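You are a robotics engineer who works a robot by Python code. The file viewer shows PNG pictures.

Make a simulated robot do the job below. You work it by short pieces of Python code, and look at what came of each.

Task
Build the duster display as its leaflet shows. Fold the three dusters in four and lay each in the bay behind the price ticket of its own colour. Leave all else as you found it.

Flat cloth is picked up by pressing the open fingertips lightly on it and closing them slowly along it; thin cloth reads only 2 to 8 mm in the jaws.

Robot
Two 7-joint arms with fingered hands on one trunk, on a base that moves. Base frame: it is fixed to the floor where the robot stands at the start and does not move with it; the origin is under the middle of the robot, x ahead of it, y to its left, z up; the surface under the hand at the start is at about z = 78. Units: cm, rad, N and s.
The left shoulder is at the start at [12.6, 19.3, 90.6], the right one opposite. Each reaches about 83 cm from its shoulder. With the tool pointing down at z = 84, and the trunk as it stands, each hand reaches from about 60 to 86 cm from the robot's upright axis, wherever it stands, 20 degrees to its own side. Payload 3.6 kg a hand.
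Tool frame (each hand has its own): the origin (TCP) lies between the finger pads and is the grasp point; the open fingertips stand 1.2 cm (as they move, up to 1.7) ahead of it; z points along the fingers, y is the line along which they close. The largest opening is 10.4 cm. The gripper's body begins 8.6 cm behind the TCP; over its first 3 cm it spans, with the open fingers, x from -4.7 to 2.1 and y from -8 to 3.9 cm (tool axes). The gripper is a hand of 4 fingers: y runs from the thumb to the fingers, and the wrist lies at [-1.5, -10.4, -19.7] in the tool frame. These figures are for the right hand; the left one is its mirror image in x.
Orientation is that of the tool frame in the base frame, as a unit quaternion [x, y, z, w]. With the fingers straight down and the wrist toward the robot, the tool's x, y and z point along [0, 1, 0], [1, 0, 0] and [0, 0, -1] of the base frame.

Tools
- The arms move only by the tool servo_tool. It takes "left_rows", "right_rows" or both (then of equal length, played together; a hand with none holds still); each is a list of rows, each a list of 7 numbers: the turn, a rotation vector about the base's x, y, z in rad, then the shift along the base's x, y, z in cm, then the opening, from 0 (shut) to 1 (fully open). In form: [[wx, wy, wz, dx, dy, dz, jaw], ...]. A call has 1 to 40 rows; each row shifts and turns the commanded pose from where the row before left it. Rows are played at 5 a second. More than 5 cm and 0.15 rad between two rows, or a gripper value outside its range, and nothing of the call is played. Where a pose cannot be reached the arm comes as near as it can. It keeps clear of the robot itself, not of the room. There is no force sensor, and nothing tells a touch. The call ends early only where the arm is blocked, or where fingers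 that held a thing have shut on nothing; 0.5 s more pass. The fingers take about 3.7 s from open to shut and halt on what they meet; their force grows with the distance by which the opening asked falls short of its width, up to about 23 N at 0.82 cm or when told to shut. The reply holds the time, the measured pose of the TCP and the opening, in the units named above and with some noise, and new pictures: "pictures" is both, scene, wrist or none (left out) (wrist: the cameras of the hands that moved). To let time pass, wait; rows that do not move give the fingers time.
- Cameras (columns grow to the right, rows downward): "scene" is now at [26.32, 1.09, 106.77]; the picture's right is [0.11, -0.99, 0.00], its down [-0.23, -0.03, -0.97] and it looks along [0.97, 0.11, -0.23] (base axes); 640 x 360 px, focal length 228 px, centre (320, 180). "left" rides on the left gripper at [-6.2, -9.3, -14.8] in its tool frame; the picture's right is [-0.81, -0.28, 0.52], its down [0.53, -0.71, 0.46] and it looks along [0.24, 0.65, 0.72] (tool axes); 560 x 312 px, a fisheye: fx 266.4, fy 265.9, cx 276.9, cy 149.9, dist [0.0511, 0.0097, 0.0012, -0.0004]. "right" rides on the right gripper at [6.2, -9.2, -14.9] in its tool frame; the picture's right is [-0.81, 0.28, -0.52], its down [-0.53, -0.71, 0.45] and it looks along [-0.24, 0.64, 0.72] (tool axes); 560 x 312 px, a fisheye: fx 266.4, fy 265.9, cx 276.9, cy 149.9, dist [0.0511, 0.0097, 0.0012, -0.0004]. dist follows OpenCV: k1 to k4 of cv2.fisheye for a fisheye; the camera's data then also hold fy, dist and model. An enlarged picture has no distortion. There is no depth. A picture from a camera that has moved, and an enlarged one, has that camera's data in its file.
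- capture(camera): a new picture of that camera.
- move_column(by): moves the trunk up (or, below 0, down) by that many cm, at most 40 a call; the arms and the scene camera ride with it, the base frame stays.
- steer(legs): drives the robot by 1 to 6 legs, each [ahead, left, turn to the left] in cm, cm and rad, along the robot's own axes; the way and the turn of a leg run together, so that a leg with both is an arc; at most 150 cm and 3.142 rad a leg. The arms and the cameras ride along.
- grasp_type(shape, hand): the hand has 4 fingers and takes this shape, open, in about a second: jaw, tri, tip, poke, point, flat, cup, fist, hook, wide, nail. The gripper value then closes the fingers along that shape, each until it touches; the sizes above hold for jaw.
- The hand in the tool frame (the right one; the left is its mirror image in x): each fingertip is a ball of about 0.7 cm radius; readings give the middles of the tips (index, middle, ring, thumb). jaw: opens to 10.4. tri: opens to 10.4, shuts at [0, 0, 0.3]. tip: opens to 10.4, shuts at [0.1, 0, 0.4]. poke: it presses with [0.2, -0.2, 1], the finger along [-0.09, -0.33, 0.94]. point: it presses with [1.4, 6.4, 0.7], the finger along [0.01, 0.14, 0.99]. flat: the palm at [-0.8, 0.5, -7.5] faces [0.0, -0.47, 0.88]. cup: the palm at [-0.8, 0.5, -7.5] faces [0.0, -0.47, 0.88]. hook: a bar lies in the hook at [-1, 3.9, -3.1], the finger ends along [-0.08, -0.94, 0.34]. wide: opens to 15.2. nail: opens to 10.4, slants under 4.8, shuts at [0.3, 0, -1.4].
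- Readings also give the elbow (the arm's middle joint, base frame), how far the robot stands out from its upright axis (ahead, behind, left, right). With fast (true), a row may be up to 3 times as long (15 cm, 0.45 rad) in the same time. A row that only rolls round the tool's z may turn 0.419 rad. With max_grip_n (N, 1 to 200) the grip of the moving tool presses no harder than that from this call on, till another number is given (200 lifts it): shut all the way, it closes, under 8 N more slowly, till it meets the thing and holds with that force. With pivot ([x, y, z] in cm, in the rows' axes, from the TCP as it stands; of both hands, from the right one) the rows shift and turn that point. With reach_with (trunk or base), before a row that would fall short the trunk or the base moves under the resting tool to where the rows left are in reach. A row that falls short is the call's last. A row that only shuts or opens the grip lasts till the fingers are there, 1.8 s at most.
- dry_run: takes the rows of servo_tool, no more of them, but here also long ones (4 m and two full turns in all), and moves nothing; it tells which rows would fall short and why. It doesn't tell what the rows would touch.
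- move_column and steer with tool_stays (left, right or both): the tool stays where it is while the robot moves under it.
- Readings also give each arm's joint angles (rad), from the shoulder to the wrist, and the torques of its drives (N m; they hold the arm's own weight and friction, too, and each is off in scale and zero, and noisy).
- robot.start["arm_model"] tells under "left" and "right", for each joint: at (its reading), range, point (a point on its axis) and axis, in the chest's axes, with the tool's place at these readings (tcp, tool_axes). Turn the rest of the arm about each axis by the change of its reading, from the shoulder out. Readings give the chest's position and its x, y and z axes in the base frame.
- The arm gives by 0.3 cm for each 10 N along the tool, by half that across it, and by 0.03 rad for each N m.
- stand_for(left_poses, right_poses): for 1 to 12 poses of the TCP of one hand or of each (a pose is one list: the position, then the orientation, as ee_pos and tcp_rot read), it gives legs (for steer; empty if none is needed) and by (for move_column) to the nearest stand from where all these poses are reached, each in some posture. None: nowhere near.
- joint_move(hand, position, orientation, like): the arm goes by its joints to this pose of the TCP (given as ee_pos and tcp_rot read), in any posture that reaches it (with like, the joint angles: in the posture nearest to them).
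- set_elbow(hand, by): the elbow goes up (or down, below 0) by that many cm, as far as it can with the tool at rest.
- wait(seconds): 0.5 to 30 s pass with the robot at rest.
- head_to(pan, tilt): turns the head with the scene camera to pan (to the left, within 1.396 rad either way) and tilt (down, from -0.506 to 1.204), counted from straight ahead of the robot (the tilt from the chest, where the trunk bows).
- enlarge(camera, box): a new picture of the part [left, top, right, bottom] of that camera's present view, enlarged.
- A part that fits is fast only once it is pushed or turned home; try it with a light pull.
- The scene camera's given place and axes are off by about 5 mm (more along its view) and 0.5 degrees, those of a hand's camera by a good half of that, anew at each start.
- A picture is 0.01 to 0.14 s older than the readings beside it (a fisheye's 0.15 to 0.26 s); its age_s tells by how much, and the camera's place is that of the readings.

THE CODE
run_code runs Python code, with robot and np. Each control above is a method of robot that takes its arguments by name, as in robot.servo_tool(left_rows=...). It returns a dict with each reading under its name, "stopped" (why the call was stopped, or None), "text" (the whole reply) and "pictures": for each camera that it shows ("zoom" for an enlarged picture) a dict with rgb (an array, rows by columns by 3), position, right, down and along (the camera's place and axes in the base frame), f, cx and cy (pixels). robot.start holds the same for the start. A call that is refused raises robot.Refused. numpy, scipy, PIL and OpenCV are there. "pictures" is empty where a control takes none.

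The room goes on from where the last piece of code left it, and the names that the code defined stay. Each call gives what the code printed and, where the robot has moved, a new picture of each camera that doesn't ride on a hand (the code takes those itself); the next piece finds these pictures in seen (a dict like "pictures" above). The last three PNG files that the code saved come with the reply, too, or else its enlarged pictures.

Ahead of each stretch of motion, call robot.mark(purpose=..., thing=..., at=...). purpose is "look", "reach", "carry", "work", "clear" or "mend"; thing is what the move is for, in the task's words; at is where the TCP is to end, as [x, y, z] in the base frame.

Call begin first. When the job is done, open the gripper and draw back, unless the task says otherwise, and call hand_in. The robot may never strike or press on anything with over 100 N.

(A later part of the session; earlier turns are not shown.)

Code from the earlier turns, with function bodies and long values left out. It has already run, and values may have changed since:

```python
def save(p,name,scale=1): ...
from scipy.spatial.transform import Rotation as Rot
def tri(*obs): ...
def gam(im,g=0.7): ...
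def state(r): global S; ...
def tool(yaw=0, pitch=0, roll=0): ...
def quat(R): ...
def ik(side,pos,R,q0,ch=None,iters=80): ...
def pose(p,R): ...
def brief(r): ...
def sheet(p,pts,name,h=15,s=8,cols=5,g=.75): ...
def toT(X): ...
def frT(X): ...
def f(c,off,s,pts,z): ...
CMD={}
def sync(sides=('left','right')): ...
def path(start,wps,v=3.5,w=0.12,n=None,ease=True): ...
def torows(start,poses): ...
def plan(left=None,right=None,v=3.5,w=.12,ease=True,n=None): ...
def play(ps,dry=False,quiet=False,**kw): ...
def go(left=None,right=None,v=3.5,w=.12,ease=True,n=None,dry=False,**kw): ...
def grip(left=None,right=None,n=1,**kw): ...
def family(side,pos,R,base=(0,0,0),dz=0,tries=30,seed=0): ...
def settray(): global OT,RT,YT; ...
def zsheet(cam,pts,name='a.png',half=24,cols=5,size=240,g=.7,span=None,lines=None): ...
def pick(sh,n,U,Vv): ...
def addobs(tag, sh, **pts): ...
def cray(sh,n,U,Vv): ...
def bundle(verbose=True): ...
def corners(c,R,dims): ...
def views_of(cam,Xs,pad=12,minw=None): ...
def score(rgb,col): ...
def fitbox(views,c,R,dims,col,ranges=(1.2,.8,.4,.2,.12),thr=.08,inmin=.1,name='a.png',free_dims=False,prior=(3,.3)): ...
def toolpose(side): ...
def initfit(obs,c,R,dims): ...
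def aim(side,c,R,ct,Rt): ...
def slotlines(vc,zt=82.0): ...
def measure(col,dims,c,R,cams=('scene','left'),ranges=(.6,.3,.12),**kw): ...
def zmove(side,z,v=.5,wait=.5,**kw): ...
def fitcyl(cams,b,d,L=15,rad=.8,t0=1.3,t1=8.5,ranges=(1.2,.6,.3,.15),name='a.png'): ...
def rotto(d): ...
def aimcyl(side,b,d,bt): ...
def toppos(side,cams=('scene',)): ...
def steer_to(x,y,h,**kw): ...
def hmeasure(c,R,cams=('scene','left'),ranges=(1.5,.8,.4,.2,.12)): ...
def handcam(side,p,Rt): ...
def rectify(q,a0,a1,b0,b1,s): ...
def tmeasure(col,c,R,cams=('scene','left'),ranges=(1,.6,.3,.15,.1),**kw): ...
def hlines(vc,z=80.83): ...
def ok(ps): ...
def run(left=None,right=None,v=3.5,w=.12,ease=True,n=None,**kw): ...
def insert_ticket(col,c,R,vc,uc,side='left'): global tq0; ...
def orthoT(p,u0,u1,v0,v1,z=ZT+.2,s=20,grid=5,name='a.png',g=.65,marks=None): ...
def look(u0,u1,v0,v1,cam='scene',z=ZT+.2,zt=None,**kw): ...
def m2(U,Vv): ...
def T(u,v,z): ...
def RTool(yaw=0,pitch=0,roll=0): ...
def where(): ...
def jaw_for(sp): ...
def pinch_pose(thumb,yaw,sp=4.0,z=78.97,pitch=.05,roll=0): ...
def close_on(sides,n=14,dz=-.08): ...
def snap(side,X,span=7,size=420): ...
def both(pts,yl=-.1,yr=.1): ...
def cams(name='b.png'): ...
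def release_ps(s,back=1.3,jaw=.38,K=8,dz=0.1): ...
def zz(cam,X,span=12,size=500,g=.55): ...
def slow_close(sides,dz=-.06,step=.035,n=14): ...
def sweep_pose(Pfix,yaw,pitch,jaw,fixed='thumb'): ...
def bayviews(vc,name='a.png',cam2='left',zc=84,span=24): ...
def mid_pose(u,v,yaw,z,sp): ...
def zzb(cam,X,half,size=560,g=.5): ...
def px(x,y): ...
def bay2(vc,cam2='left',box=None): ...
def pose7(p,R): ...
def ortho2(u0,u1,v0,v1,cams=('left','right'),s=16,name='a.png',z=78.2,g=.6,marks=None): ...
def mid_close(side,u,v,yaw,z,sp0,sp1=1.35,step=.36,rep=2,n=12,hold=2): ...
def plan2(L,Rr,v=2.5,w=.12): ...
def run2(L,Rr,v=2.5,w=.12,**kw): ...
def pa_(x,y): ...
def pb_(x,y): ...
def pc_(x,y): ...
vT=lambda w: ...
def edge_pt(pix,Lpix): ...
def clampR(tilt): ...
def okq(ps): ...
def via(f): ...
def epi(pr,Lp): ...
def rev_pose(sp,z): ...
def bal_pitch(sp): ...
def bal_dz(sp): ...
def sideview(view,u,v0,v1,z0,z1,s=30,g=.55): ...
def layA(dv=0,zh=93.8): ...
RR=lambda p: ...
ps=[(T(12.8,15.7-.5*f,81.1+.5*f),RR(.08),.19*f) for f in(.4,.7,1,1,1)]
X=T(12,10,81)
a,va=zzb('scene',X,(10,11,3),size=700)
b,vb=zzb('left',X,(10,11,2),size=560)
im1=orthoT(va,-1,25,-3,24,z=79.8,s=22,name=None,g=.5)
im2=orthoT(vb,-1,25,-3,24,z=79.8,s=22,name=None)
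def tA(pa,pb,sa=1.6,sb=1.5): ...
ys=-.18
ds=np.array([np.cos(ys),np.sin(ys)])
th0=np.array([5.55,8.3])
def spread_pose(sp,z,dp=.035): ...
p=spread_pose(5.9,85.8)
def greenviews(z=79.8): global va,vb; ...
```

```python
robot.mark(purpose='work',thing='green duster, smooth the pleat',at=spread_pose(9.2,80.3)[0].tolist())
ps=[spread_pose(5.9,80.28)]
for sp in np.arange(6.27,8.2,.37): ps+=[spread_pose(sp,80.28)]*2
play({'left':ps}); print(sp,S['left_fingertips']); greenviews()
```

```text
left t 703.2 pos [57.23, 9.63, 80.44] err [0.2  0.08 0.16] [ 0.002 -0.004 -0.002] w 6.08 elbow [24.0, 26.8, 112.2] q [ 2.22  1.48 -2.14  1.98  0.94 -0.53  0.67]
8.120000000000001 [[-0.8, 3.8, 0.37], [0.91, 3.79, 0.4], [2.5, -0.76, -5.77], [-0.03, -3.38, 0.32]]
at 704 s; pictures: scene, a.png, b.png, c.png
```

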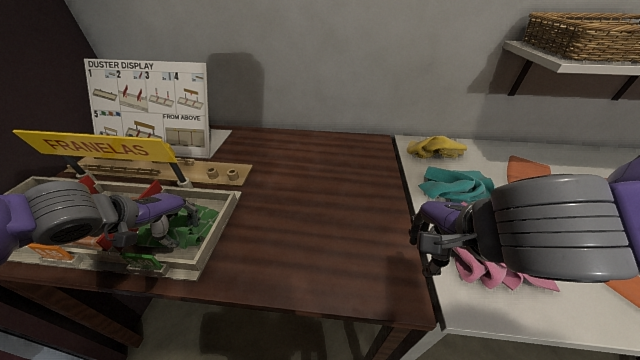

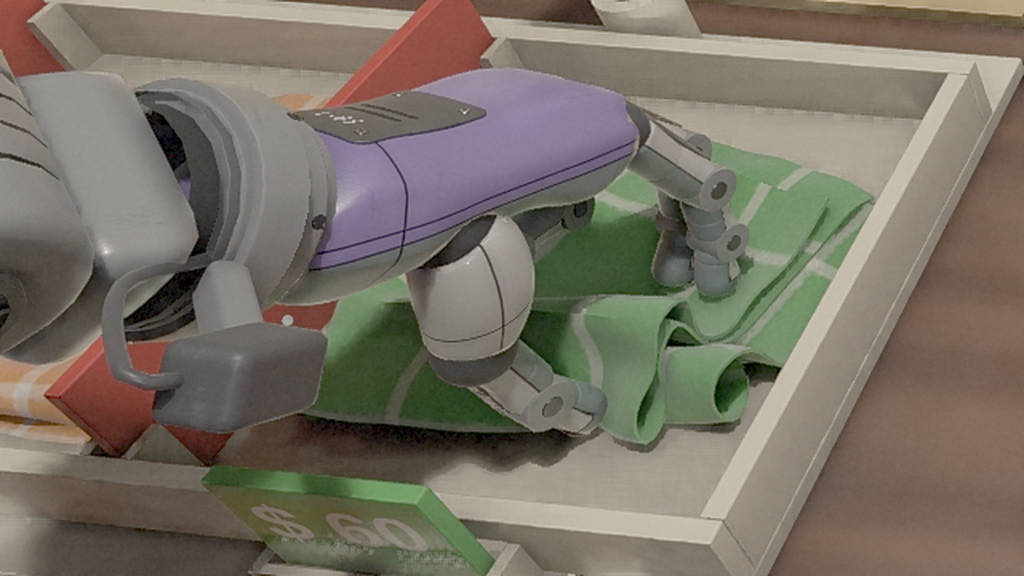

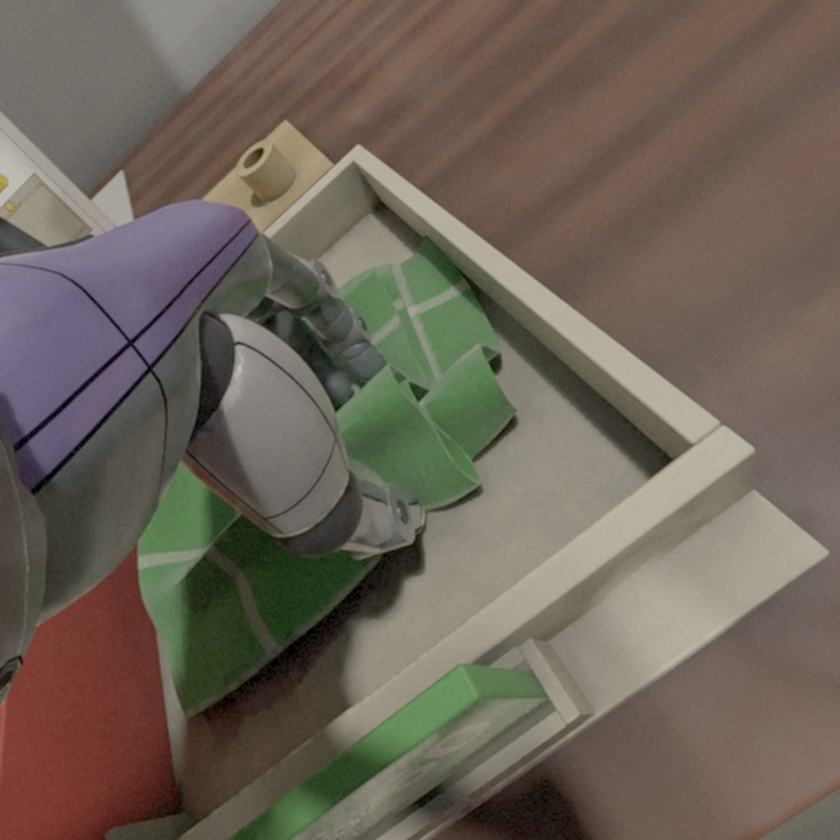

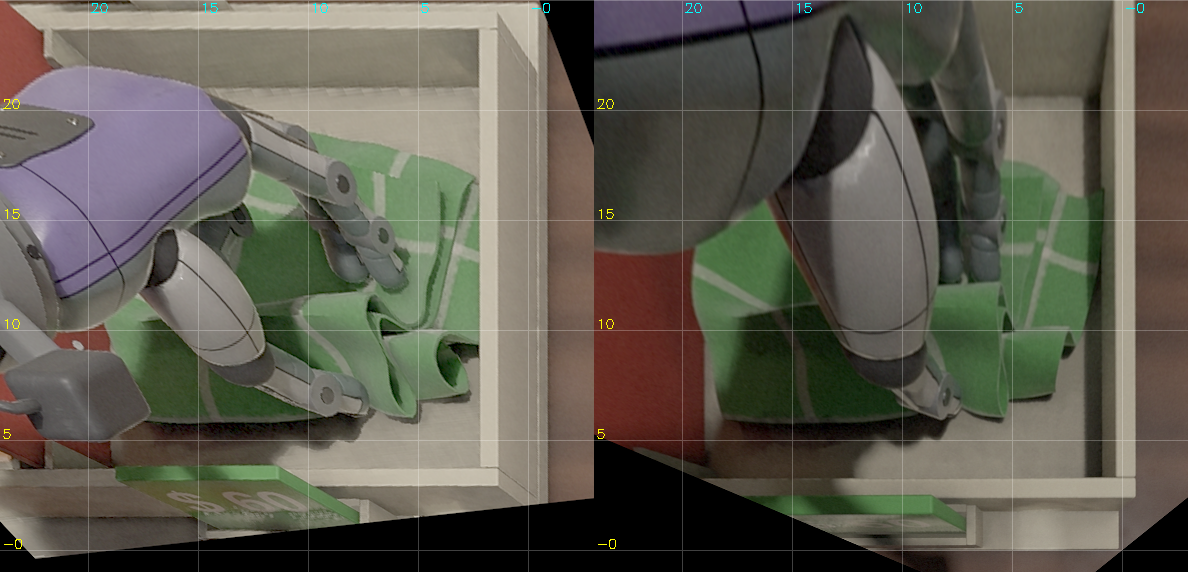

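```python
X=T(10,6,80.5)
a,v1=zzb('scene',X,(6,5,2),size=800); b,v2=zzb('left',X,(6,5,2),size=700); c,v3=zzb('right',X,(9,9,3),size=560)
save(gam(v1['rgb'],.5),'a.png',1.6); save(gam(v2['rgb'],.55),'b.png',1.5); save(c,'c.png')
r=robot.wait(seconds=.5) if False else None
print(S)
```

```text
{'stopped': None, 't': 703.2, 'left_ee_pos': [57.23, 9.63, 80.44], 'left_tcp_rot': [0.795, 0.606, 0.013, 0.015], 'left_gripper_width': 6.08, 'left_shape': 'tri', 'left_fingertips': [[-0.8, 3.8, 0.37], [0.91, 3.79, 0.4], [2.5, -0.76, -5.77], [-0.03, -3.38, 0.32]], 'left_joint angles': [2.218, 1.477, -2.145, 1.976, 0.941, -0.532, 0.668], 'left_joint torques': [6.5, -1.11, 4.51, 0.33, -0.07, 0.03, 0.01], 'left_elbow': [24.0, 26.8, 112.2], 'right_ee_pos': [47.18, -39.37, 90.07], 'right_tcp_rot': [0.736, 0.676, -0.017, -0.02], 'right_gripper_width': 4.34, 'right_shape': 'tri', 'right_fingertips': [[0.92, 2.75, 0.38], [-0.78, 2.95, 0.37], [-2.51, -0.69, -5.48], [0.0, -2.89, 0.27]], 'right_joint angles': [2.424, 0.934, -2.04, 2.473, -2.236, 1.304, -1.468], 'right_joint torques': [10.55, -2.54, 5.09, -0.49, -0.61, -0.04, -0.02], 'right_elbow': [30.6, -67.0, 118.3], "left joints allow a turn about the tool's z of": [0.0, -2.618], 'trunk travel left (down, up)': [-36.2, 17.4], 'robot x, y, heading': [6.61, -22.13, -0.086], 'stands out': [55.0, 27.0, 57.0, 50.0], 'chest position': [12.55, -22.49, 114.18], 'chest axes': [[0.8564, -0.0727, -0.5112], [0.0847, 0.9964, 0.0001], [0.5094, -0.0434, 0.8594]], 'head pan, tilt': [0.101, 0.723]}
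at 704 s; pictures: a.png, b.png, c.png
```

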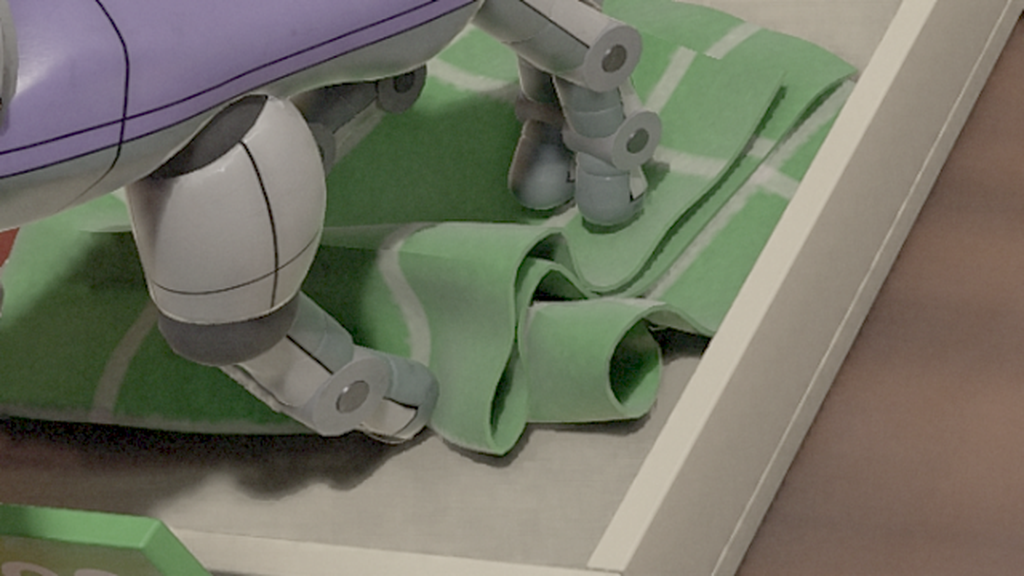

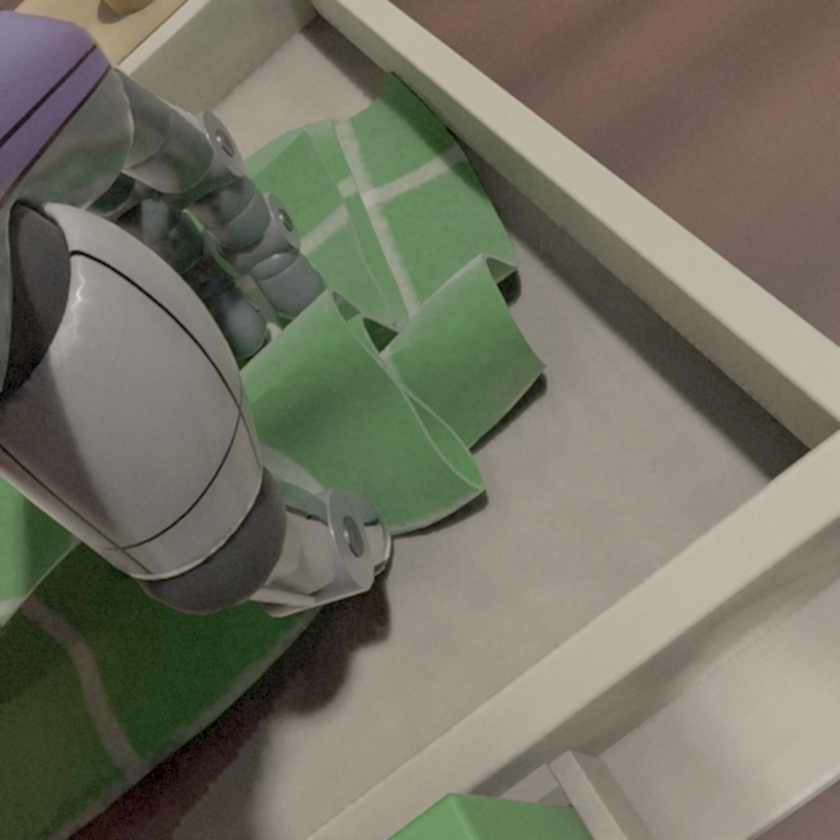

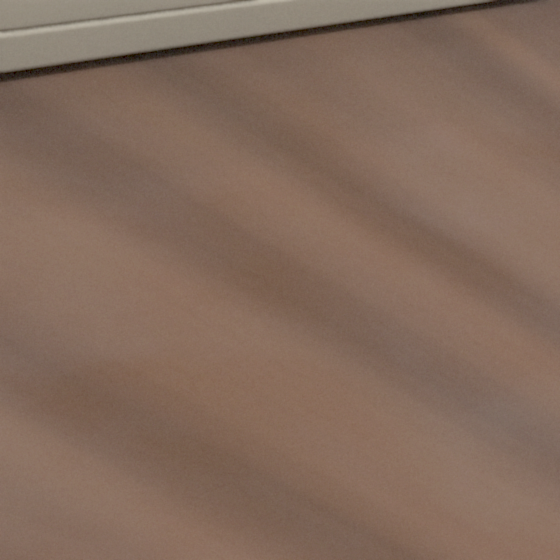

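```python
r=robot.capture(camera='left'); print(r['text'][:1500]); print([k for k in r])
# where the tips are in the pictures
for n,pa,pb in [('index',(607,195),(292,292)),('middle',(540,178),(235,325)),('thumb',(405,392),(355,520))]:
    X,e=tri((v1,pa[0]/1.6,pa[1]/1.6),(v2,pb[0]/1.5,pb[1]/1.5)); R=Rot.from_quat(S['left_tcp_rot']).as_matrix(); print(n,toT(X),e,(R.T@(X-np.array(S['left_ee_pos']))).round(2))
```

```text
taken
['stopped', 'text', 'taken', 'pictures']
index [12.4   6.2  80.24] [0.03, 0.03] [-0.96  2.88  0.31]
middle [12.41  7.68 80.64] [0.04, 0.04] [ 0.5   2.64 -0.09]
thumb [ 6.81  7.57 80.51] [0.0, 0.0] [-0.63 -2.85 -0.18]
at 704 s; pictures: none, as the robot has not moved
```

```python
r=robot.wait(seconds=.5); state(r); print(r['text'][:900]); print(CMD['left'][2])
```

```text
t: 704.7
left_ee_pos: [57.26, 9.58, 80.46]
left_tcp_rot: [0.795, 0.606, 0.013, 0.017]
left_gripper_width: 4.37
left_shape: tri
left_fingertips: [[-0.93, 2.92, 0.36], [0.9, 2.76, 0.26], [2.51, -0.66, -5.71], [-0.05, -2.9, 0.26]]
left_joint angles: [2.218, 1.475, -2.145, 1.976, 0.937, -0.531, 0.672]
left_joint torques: [6.51, -0.73, 3.84, 0.6, 0.05, -0.13, -0.02]
left_elbow: [24.0, 26.8, 112.2]
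right_ee_pos: [47.17, -39.37, 90.07]
right_tcp_rot: [0.736, 0.676, -0.017, -0.02]
right_gripper_width: 4.34
right_shape: tri
right_fingertips: [[0.92, 2.75, 0.38], [-0.78, 2.95, 0.37], [-2.51, -0.69, -5.48], [0.0, -2.89, 0.27]]
right_joint angles: [2.424, 0.934, -2.04, 2.473, -2.236, 1.304, -1.468]
right_joint torques: [10.76, -1.99, 5.34, 0.08, -0.56, 0.02, 0.0]
right_elbow: [30.6, -67.0, 118.3]
trunk travel left (down, up): [-36.2, 17.4]
robot x, y, heading: [6.61, -22.13, -0.086]
stands out: [54.
0.6509615384615386
at 705 s; pictures: scene
```

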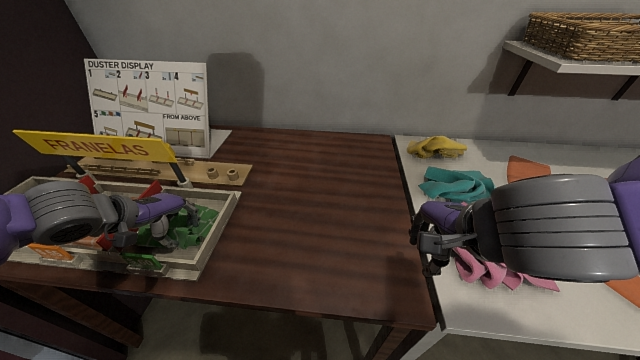

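```python
def t12(pa,pb,sa=1.6,sb=1.5):
    X,e=tri((v1,pa[0]/sa,pa[1]/sa),(v2,pb[0]/sb,pb[1]/sb)); return X,e
R=Rot.from_quat(S['left_tcp_rot']).as_matrix()
for n,pa,pb in [('thumb dark joint',(228,305),(205,520)),('thumb pin',(352,396),(352,535)),('top half near corner',(503,453),(484,490)),('bottom near corner',(632,417),(544,370)),('bottom ridge',(662,305),(487,255)),('top ridge',(560,229),(333,290)),
   ('top corner',(784,70),(305,130)),('2nd corner',(857,73),(332,120)),('ticket top right rear',(158,519),(457,794))]:
    X,e=t12(pa,pb); print(n,toT(X),e,(R.T@(X-np.array(S['left_ee_pos']))).round(2))
greenviews()
```

```text
thumb dark joint [ 5.23  7.84 85.89] [0.02, 0.02] [-0.61 -4.26 -5.62]
thumb pin [ 5.69  7.27 82.2 ] [0.03, 0.03] [-1.08 -3.87 -1.91]
top half near corner [ 6.15  5.4  79.59] [0.01, 0.01] [-2.85 -3.18  0.73]
bottom near corner [ 7.25  3.09 79.63] [0.01, 0.01] [-4.91 -1.69  0.76]
bottom ridge [ 8.76  2.51 81.59] [0.03, 0.03] [-5.21 -0.01 -1.13]
top ridge [ 9.94  5.15 82.31] [0.02, 0.02] [-2.4   0.7  -1.82]
top corner [15.99  3.53 80.69] [0.01, 0.01] [-2.9   6.87  0.06]
2nd corner [17.3   2.78 79.17] [0.01, 0.01] [-3.4   8.22  1.64]
ticket top right rear [ 1.2   6.79 85.22] [0.01, 0.01] [-2.38 -8.06 -5.11]
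at 705 s; pictures: a.png, b.png, c.png
```

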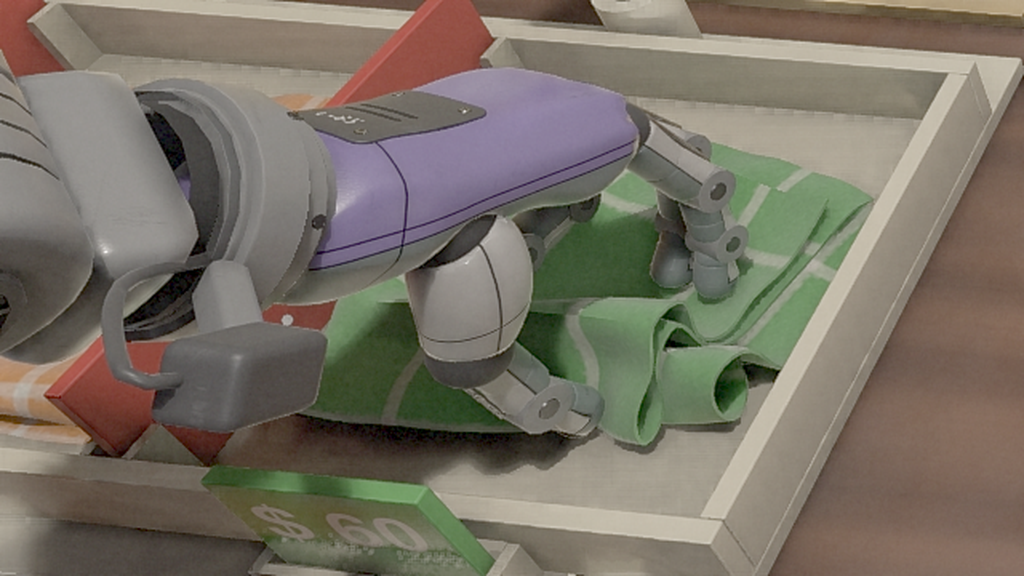

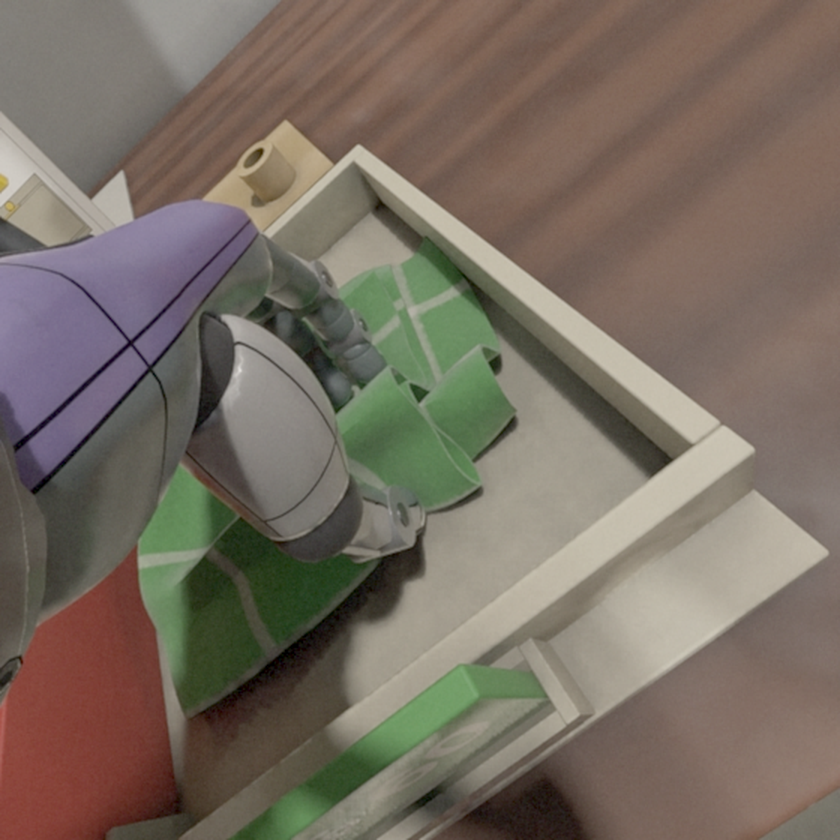

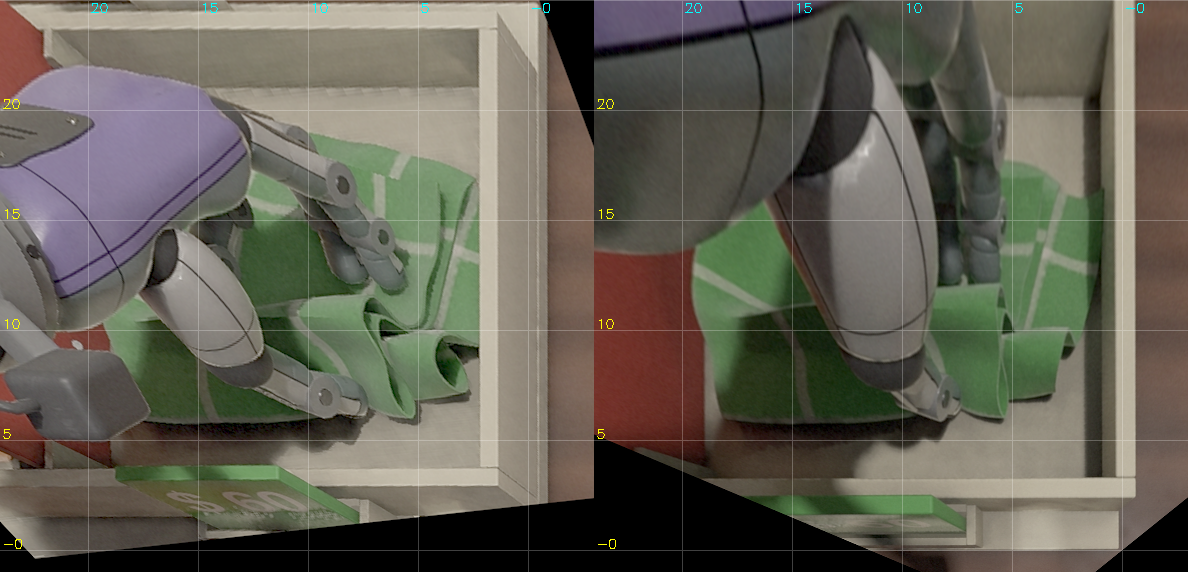

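```python
robot.mark(purpose='mend',thing='green duster, flatten the ridge',at=T(11.2,7.4,85).tolist())
c0=toT(CMD['left'][0])[:2]; th1=c0-ds*5.75/2; print(c0,th1)
def sp2(f,sp,z):
    y=-.18+.06*min(f,1); d=np.array([np.cos(y),np.sin(y)]); c=th1+np.array([-.4,0])*f+d*sp/2
    return (T(c[0],c[1],z+bal_dz(sp)),RTool(y,bal_pitch(sp)+.035*5.9/sp),jaw_for(sp))
ps=[sp2(0,5.75,80.31)]
N=9
for k in range(1,N+1): ps.append(sp2(k/N,5.75+3.55*k/N,80.31))
ps+=[sp2(1.05,9.65,80.6),sp2(1.08,10.0,81.3),sp2(1.1,10.35,82.4)]
last=ps[-1]
ps+=[(last[0]+[0,0,dz],last[1],last[2]) for dz in(1.6,3.2,4.4)]
print(ok({'left':ps}))
play({'left':ps}); print(S['left_fingertips']); greenviews()
```

```text
[9.54 7.57] [6.71144938 8.08471002]
True
left t 708.2 pos [58.95, 9.36, 86.83] err [0.07 0.08 0.03] [-0.005 -0.005  0.002] w 9.13 elbow [23.8, 26.9, 112.9] q [ 2.31  1.49 -2.01  2.01  1.1  -0.74  0.61]
[[-1.04, 5.2, 0.41], [0.91, 5.17, 0.42], [2.54, -0.68, -5.51], [-0.02, -5.28, 0.35]]
at 708 s; pictures: scene, a.png, b.png, c.png
```

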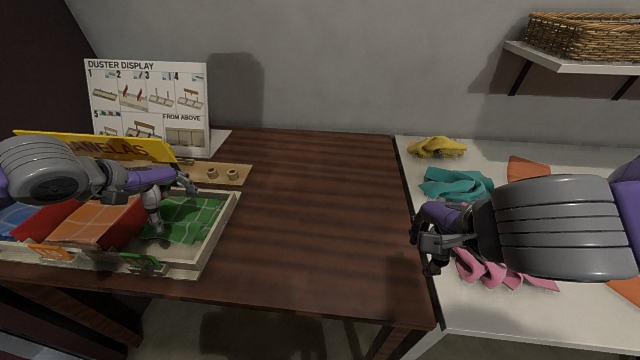

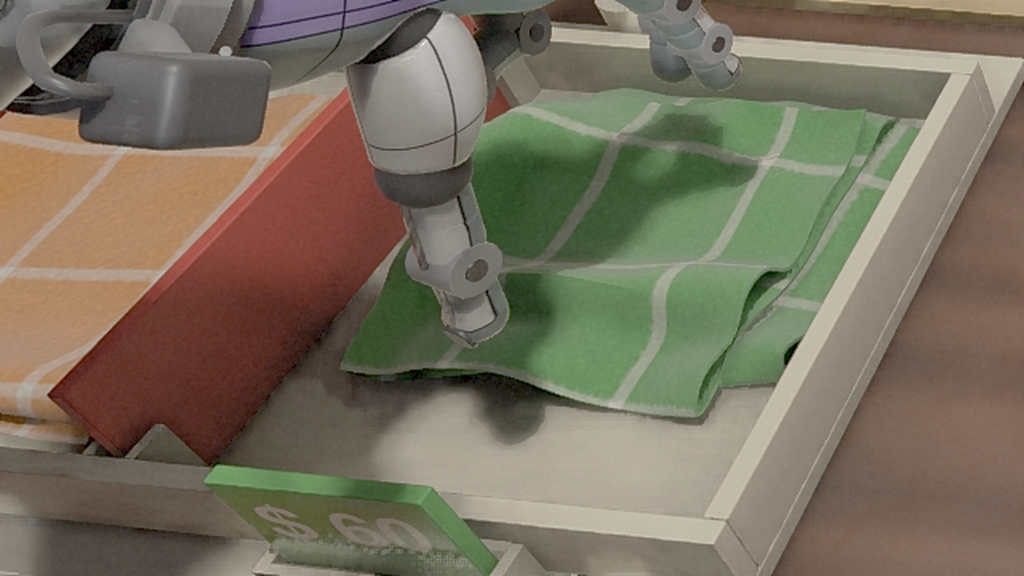

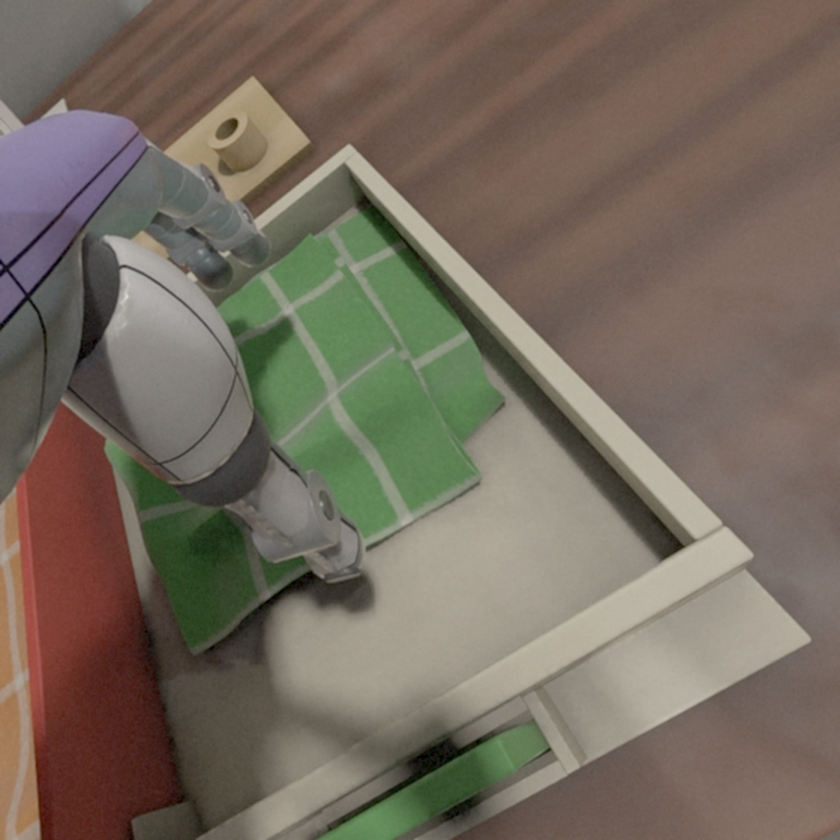

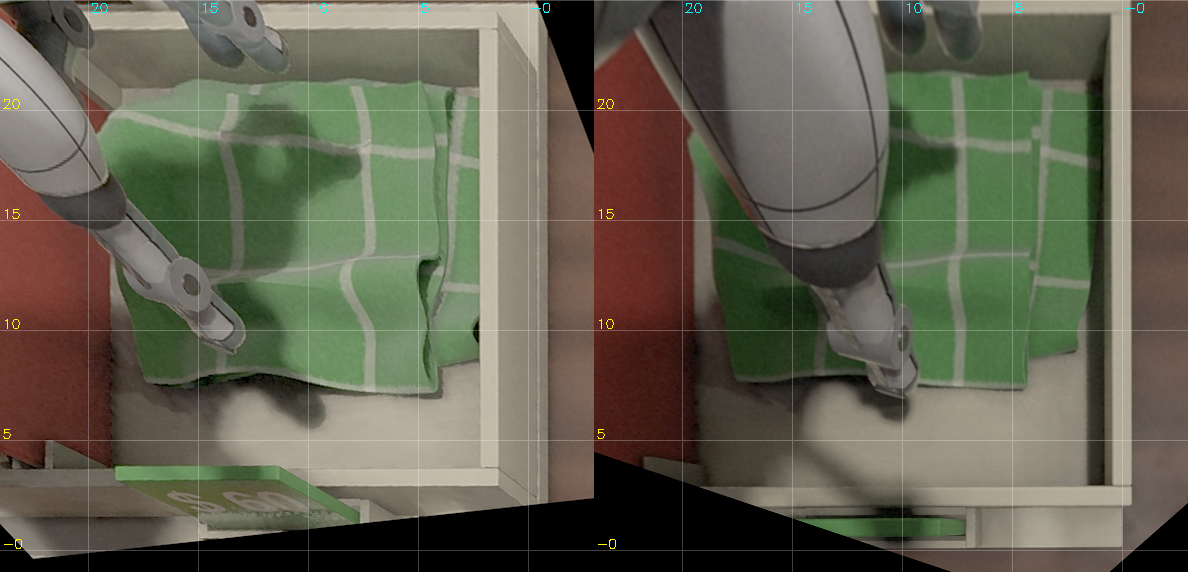

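```python
for n,pa,pb in [('top corner',(865,109),(311,234)),('2nd corner',(893,117),(322,234)),('top half near corner',(703,415),(480,481)),('ridge end',(775,268),(395,349)),('stripe x ridge',(668,264),(331,399)),('stripe x far',(768,161),(289,311)),('near-left corner',(342,369),(195,654)),('bottom stripe end',(902,124),(331,233))]:
    print(n,*tA(pa,pb))
X=T(15,4,80)
a,v1=zzb('scene',X,(8,4,2),size=800); b,v2=zzb('left',X,(8,4,2),size=700)
save(gam(v1['rgb'],.5),'a.png',1.6); save(gam(v2['rgb'],.55),'b.png',1.5)
```

```text
top corner [20.49  4.16 80.9 ] [0.1, 0.1]
2nd corner [21.34  3.79 79.54] [0.06, 0.06]
top half near corner [ 7.54  4.49 79.21] [0.06, 0.06]
ridge end [12.93  4.15 80.49] [0.06, 0.06]
stripe x ridge [12.14  7.33 81.43] [0.16, 0.16]
stripe x far [18.17  7.27 80.04] [0.09, 0.09]
near-left corner [ 7.85 17.69 79.39] [0.02, 0.02]
bottom stripe end [21.18  3.4  79.35] [0.06, 0.06]
at 708 s; pictures: a.png, b.png
```

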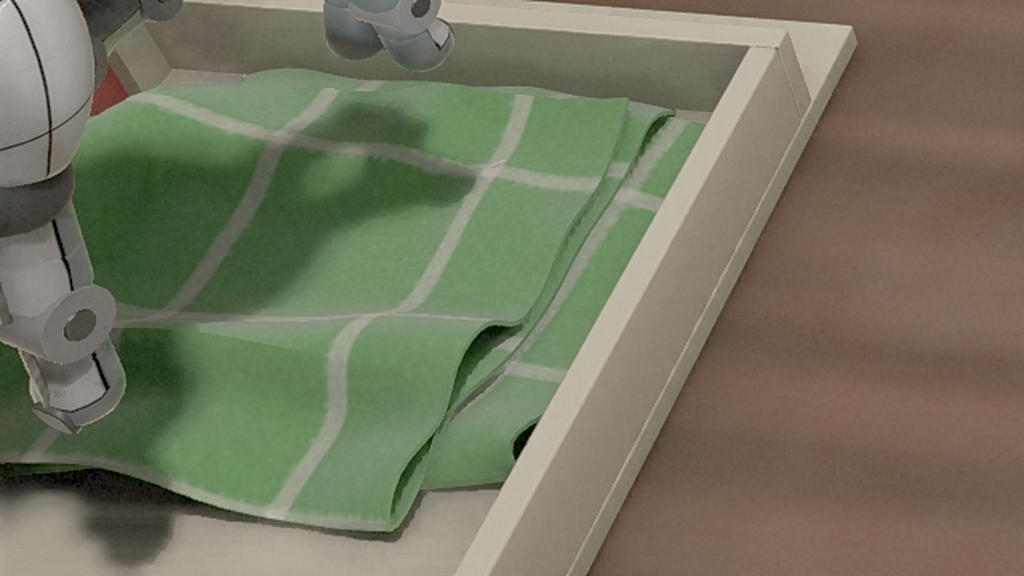

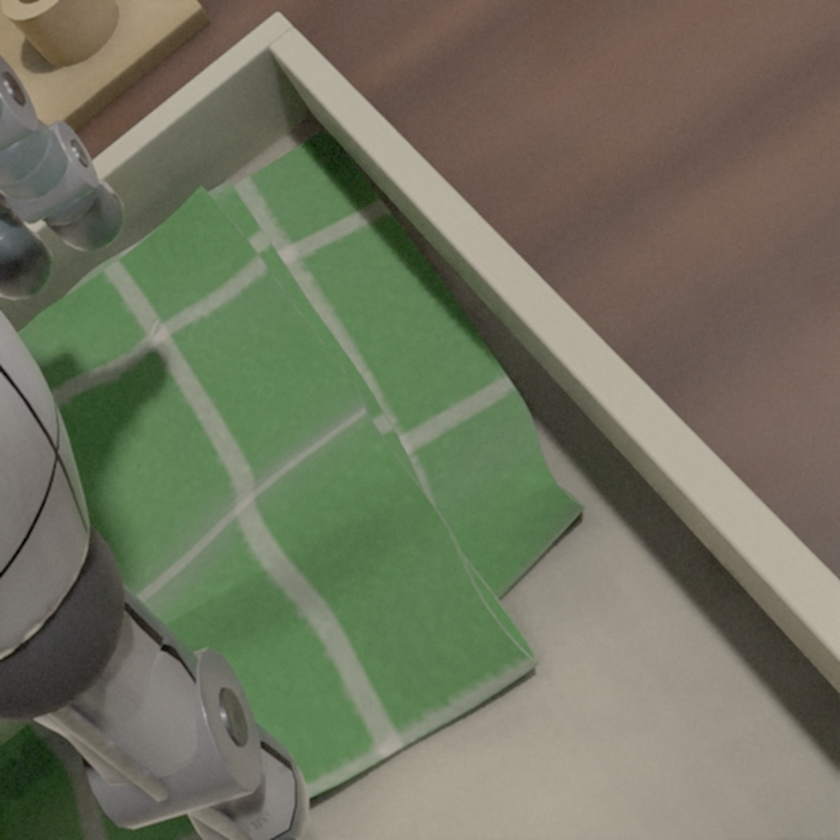

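```python
robot.mark(purpose='work',thing='green duster, smooth the last wave',at=T(10.7,7,80.4).tolist())
fg=np.array([14.7,7.0]); y3=-.03; d3=np.array([np.cos(y3),np.sin(y3)])
def sp3(sp,z):
    c=fg-d3*sp/2; return (T(c[0],c[1],z+bal_dz(sp)),RTool(y3,bal_pitch(sp)+.008),jaw_for(sp))
a0=CMD['left']; ps=[]
for k in range(1,10):
    f=k/9; q=sp3(5.75,82.6); s=f*f*(3-2*f)
    ps.append((a0[0]+(q[0]-a0[0])*s,Rot.from_rotvec(Rot.from_matrix(q[1]@a0[1].T).as_rotvec()*s).as_matrix()@a0[1],a0[2]+(q[2]-a0[2])*min(1,f*1.05)))
ps+=[sp3(5.75,z) for z in(82.0,81.4,80.9,80.55,80.42,80.42)]
ps+=[sp3(5.75+.38*k,80.42) for k in range(1,6)]
ps+=[sp3(8.0,80.8),sp3(8.35,81.6),sp3(8.7,82.8)]
last=ps[-1]; ps+=[(last[0]+[0,0,dz],last[1],last[2]) for dz in(1.8,3.6,5.0)]
assert ok({'left':ps})
play({'left':ps}); print(S['left_fingertips']); greenviews()
```

```text
left t 713.7 pos [57.87, 9.11, 87.85] err [0.07 0.07 0.05] [-0.003 -0.005 -0.005] w 7.34 elbow [23.1, 27.1, 112.8] q [ 2.24  1.51 -1.91  2.08  1.04 -0.84  0.74]
[[-0.96, 4.33, 0.42], [0.97, 4.4, 0.39], [2.54, -0.68, -5.51], [0.06, -4.48, 0.33]]
at 714 s; pictures: scene, a.png, b.png, c.png
```

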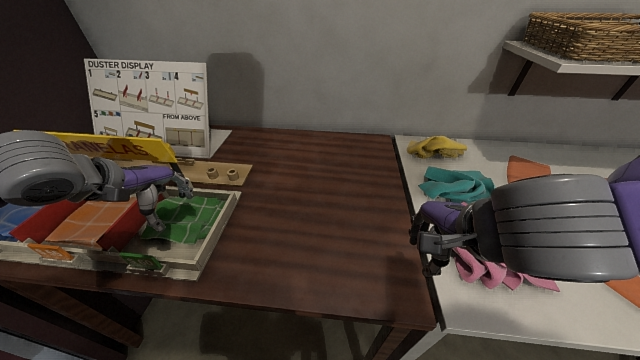

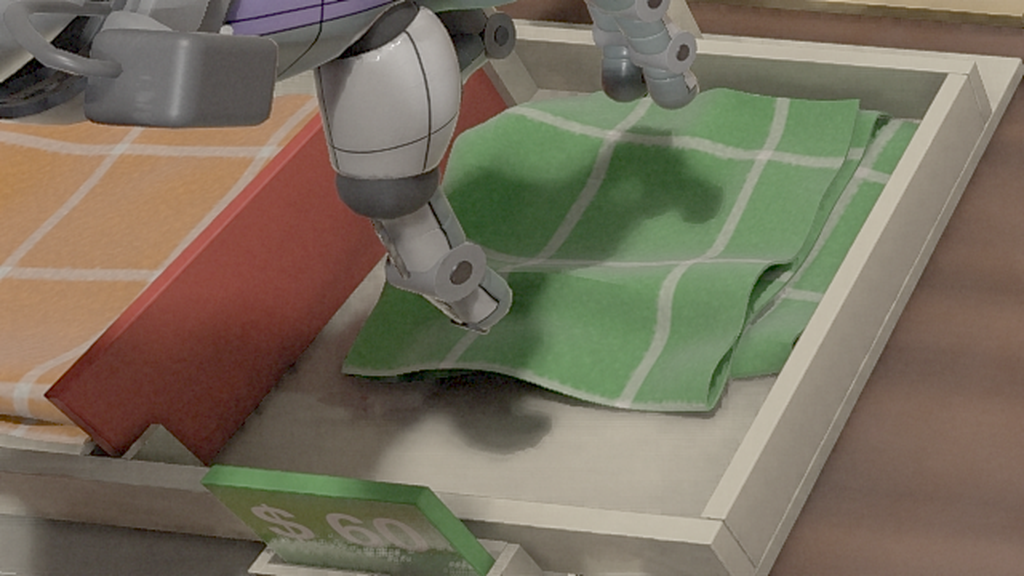

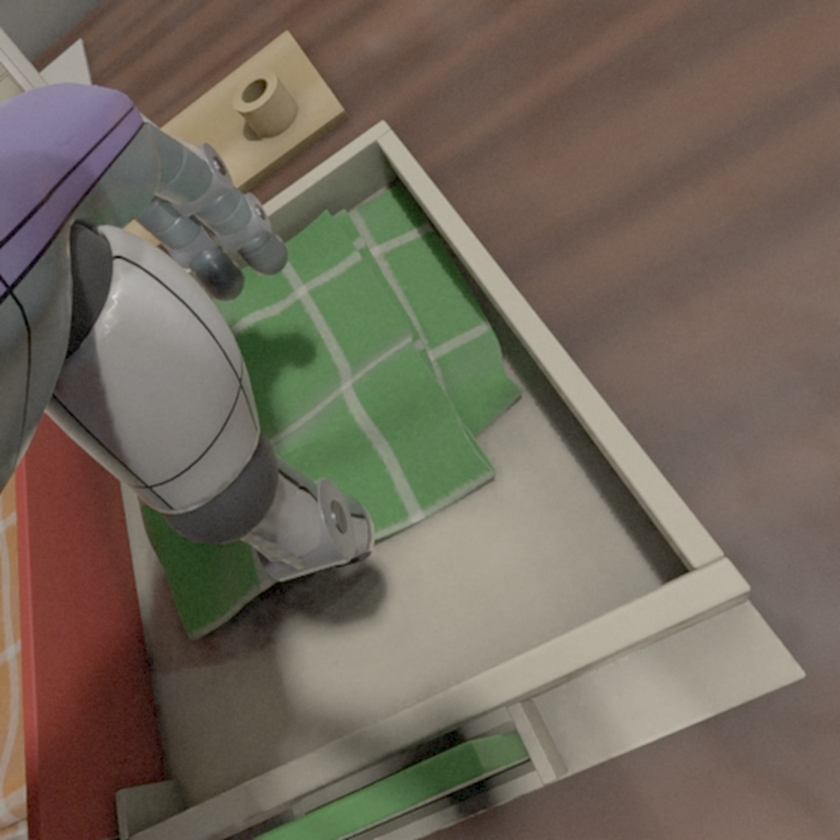

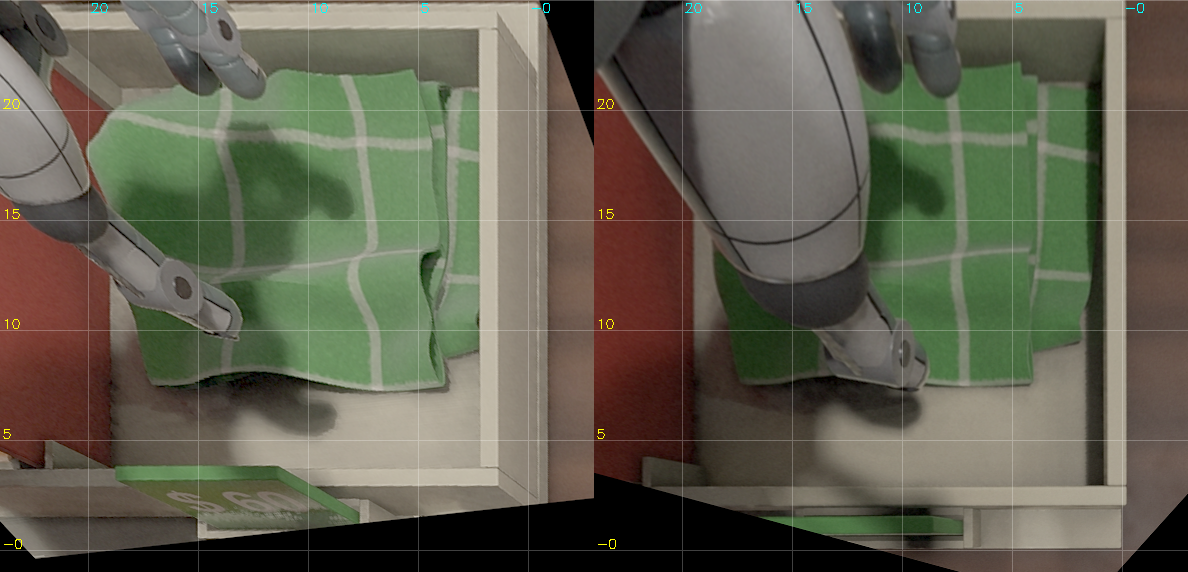

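```python
for n,pa,pb in [('top corner',(859,99),(326,211)),('2nd corner',(879,111),(345,211)),('top half near corner',(713,409),(494,476)),('stripe end',(786,262),(412,340)),('stripe x ridge',(692,262),(347,386)),('stripe x far',(764,157),(300,291)),('near-left corner',(343,373),(191,638)),('bottom stripe end',(896,121),(354,211))]:
    print(n,*tA(pa,pb))
X=T(12,7,80)
a,v1=zzb('scene',X,(6,6,2),size=800); b,v2=zzb('left',X,(6,6,2),size=700)
save(gam(v1['rgb'],.5),'a.png',1.6); save(gam(v2['rgb'],.55),'b.png',1.5)
save(sideview(va,21.0,-1,21,78,86,s=40),'c.png')
```

```text
top corner [21.    4.52 80.87] [0.08, 0.08]
2nd corner [20.9   3.83 80.3 ] [0.03, 0.03]
top half near corner [ 7.82  4.19 79.18] [0.06, 0.06]
stripe end [13.57  4.22 79.86] [0.04, 0.04]
stripe x ridge [13.08  7.39 80.16] [0.04, 0.04]
stripe x far [18.58  7.56 79.88] [0.15, 0.15]
near-left corner [ 7.9  17.77 79.06] [0.03, 0.03]
bottom stripe end [21.28  3.53 79.43] [0.08, 0.08]
at 714 s; pictures: a.png, b.png, c.png
```

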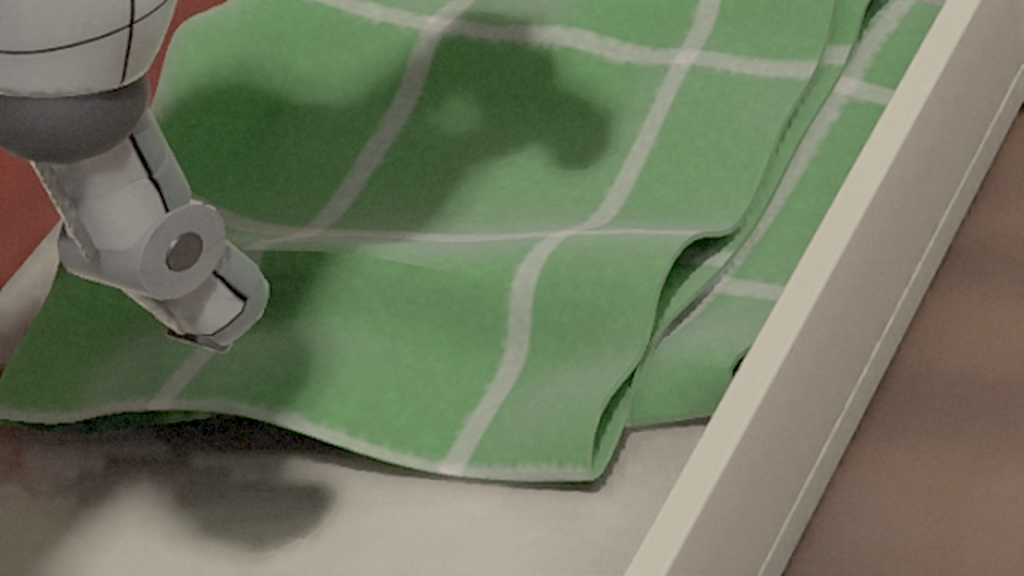

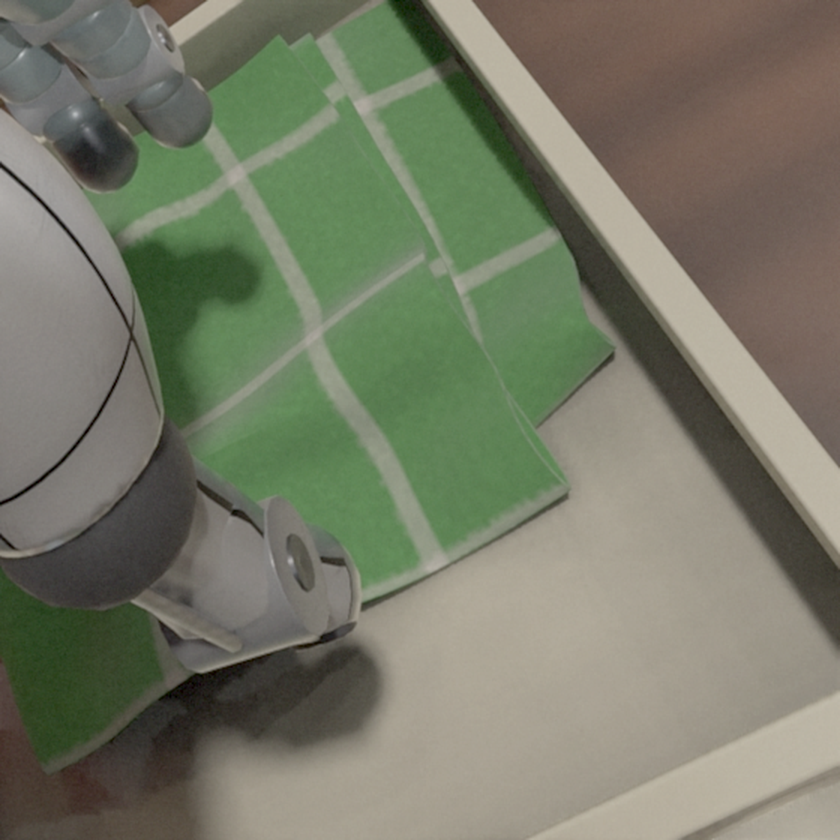

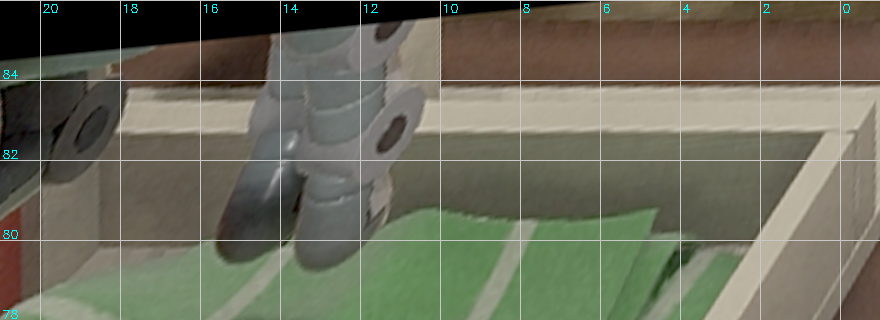

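```python
robot.mark(purpose='clear',thing='duster display',at=T(1,-6,99).tolist())
L=[(T(9,5,93),RTool(0,.08),.85),(T(1,-6,99),RTool(0,.25),1.0)]
Rr=[(T(2,-42,98),RTool(0,.25),1.0)]
ps=plan(left=L,right=Rr,v=3); g=okq(ps); print(g)
if g[0]:
    play(ps,max_grip_n=200); where()
    X=frT([[u,v,z] for u in(-1,25) for v in(-1,61) for z in(78,100)])
    v=views_of('scene',X,pad=4)[0]; save(gam(v['rgb'],.55),'a.png',1.8)
    orthoT(v,-2,26,-2,62,z=79.6,s=18,name='b.png',g=.5)
```

```text
(False, 'DRY RUN: left hand would fall short: row 6, 7, 8, 9 (row 6: joint 4 at its end (1 is at the shoulder); short by 0.3 cm and 0.0 rad')
at 714 s; pictures: scene
```

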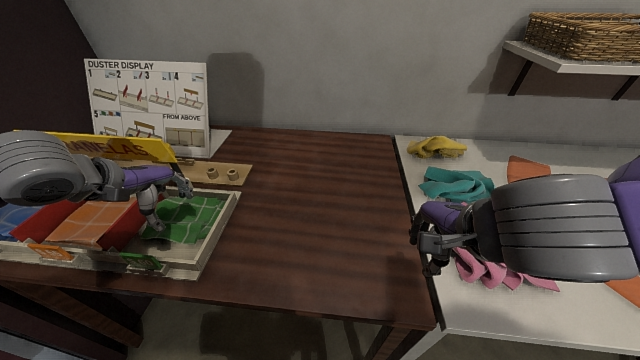

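```python
done=False
for Lp,Rp in [((T(6,-12,100),RTool(-.3,.05)),(T(5,-42,98),RTool(0,.05))),((T(8,-12,100),RTool(-.4,.05)),(T(6,-42,98),RTool(0,.05)))]:
    ps=plan(left=[(T(9.5,3,94),RTool(-.1,.04),.85),(*Lp,1.0)],right=[(*Rp,1.0)],v=3); g=okq(ps); print(g)
    if g[0]: done=True; break
if done:
    robot.mark(purpose='clear',thing='duster display',at=Lp[0].tolist())
    play(ps,max_grip_n=200); where()
    X=frT([[u,v,z] for u in(-1,25) for v in(-1,61) for z in(78,100)])
    v=views_of('scene',X,pad=4)[0]; save(gam(v['rgb'],.55),'a.png',1.8)
    orthoT(v,-2,26,-2,62,z=79.6,s=18,name='b.png',g=.5)
```

```text
(True, '')
left t 716.4 pos [51.87, -9.55, 99.93] err [ 0.04  0.1  -0.07] [-0.006  0.001 -0.001] w 9.83 elbow [31.4, 23.2, 118.5] q [ 2.57  1.19 -1.82  2.42  1.23 -1.16  1.04]
right t 716.4 pos [48.18, -39.41, 98.07] err [-0.08  0.04  0.07] [0.004 0.006 0.001] w 9.91 elbow [28.6, -67.5, 121.2] q [ 2.59  0.97 -1.89  2.5  -2.04  1.38 -1.55]
left [  6.03 -11.9   99.93] w 9.83 elbow [-17.16  18.98 118.5 ]
right [  4.91 -41.96  98.07] w 9.91 elbow [-12.19 -71.63 121.2 ]
at 716 s; pictures: scene, a.png, b.png
```

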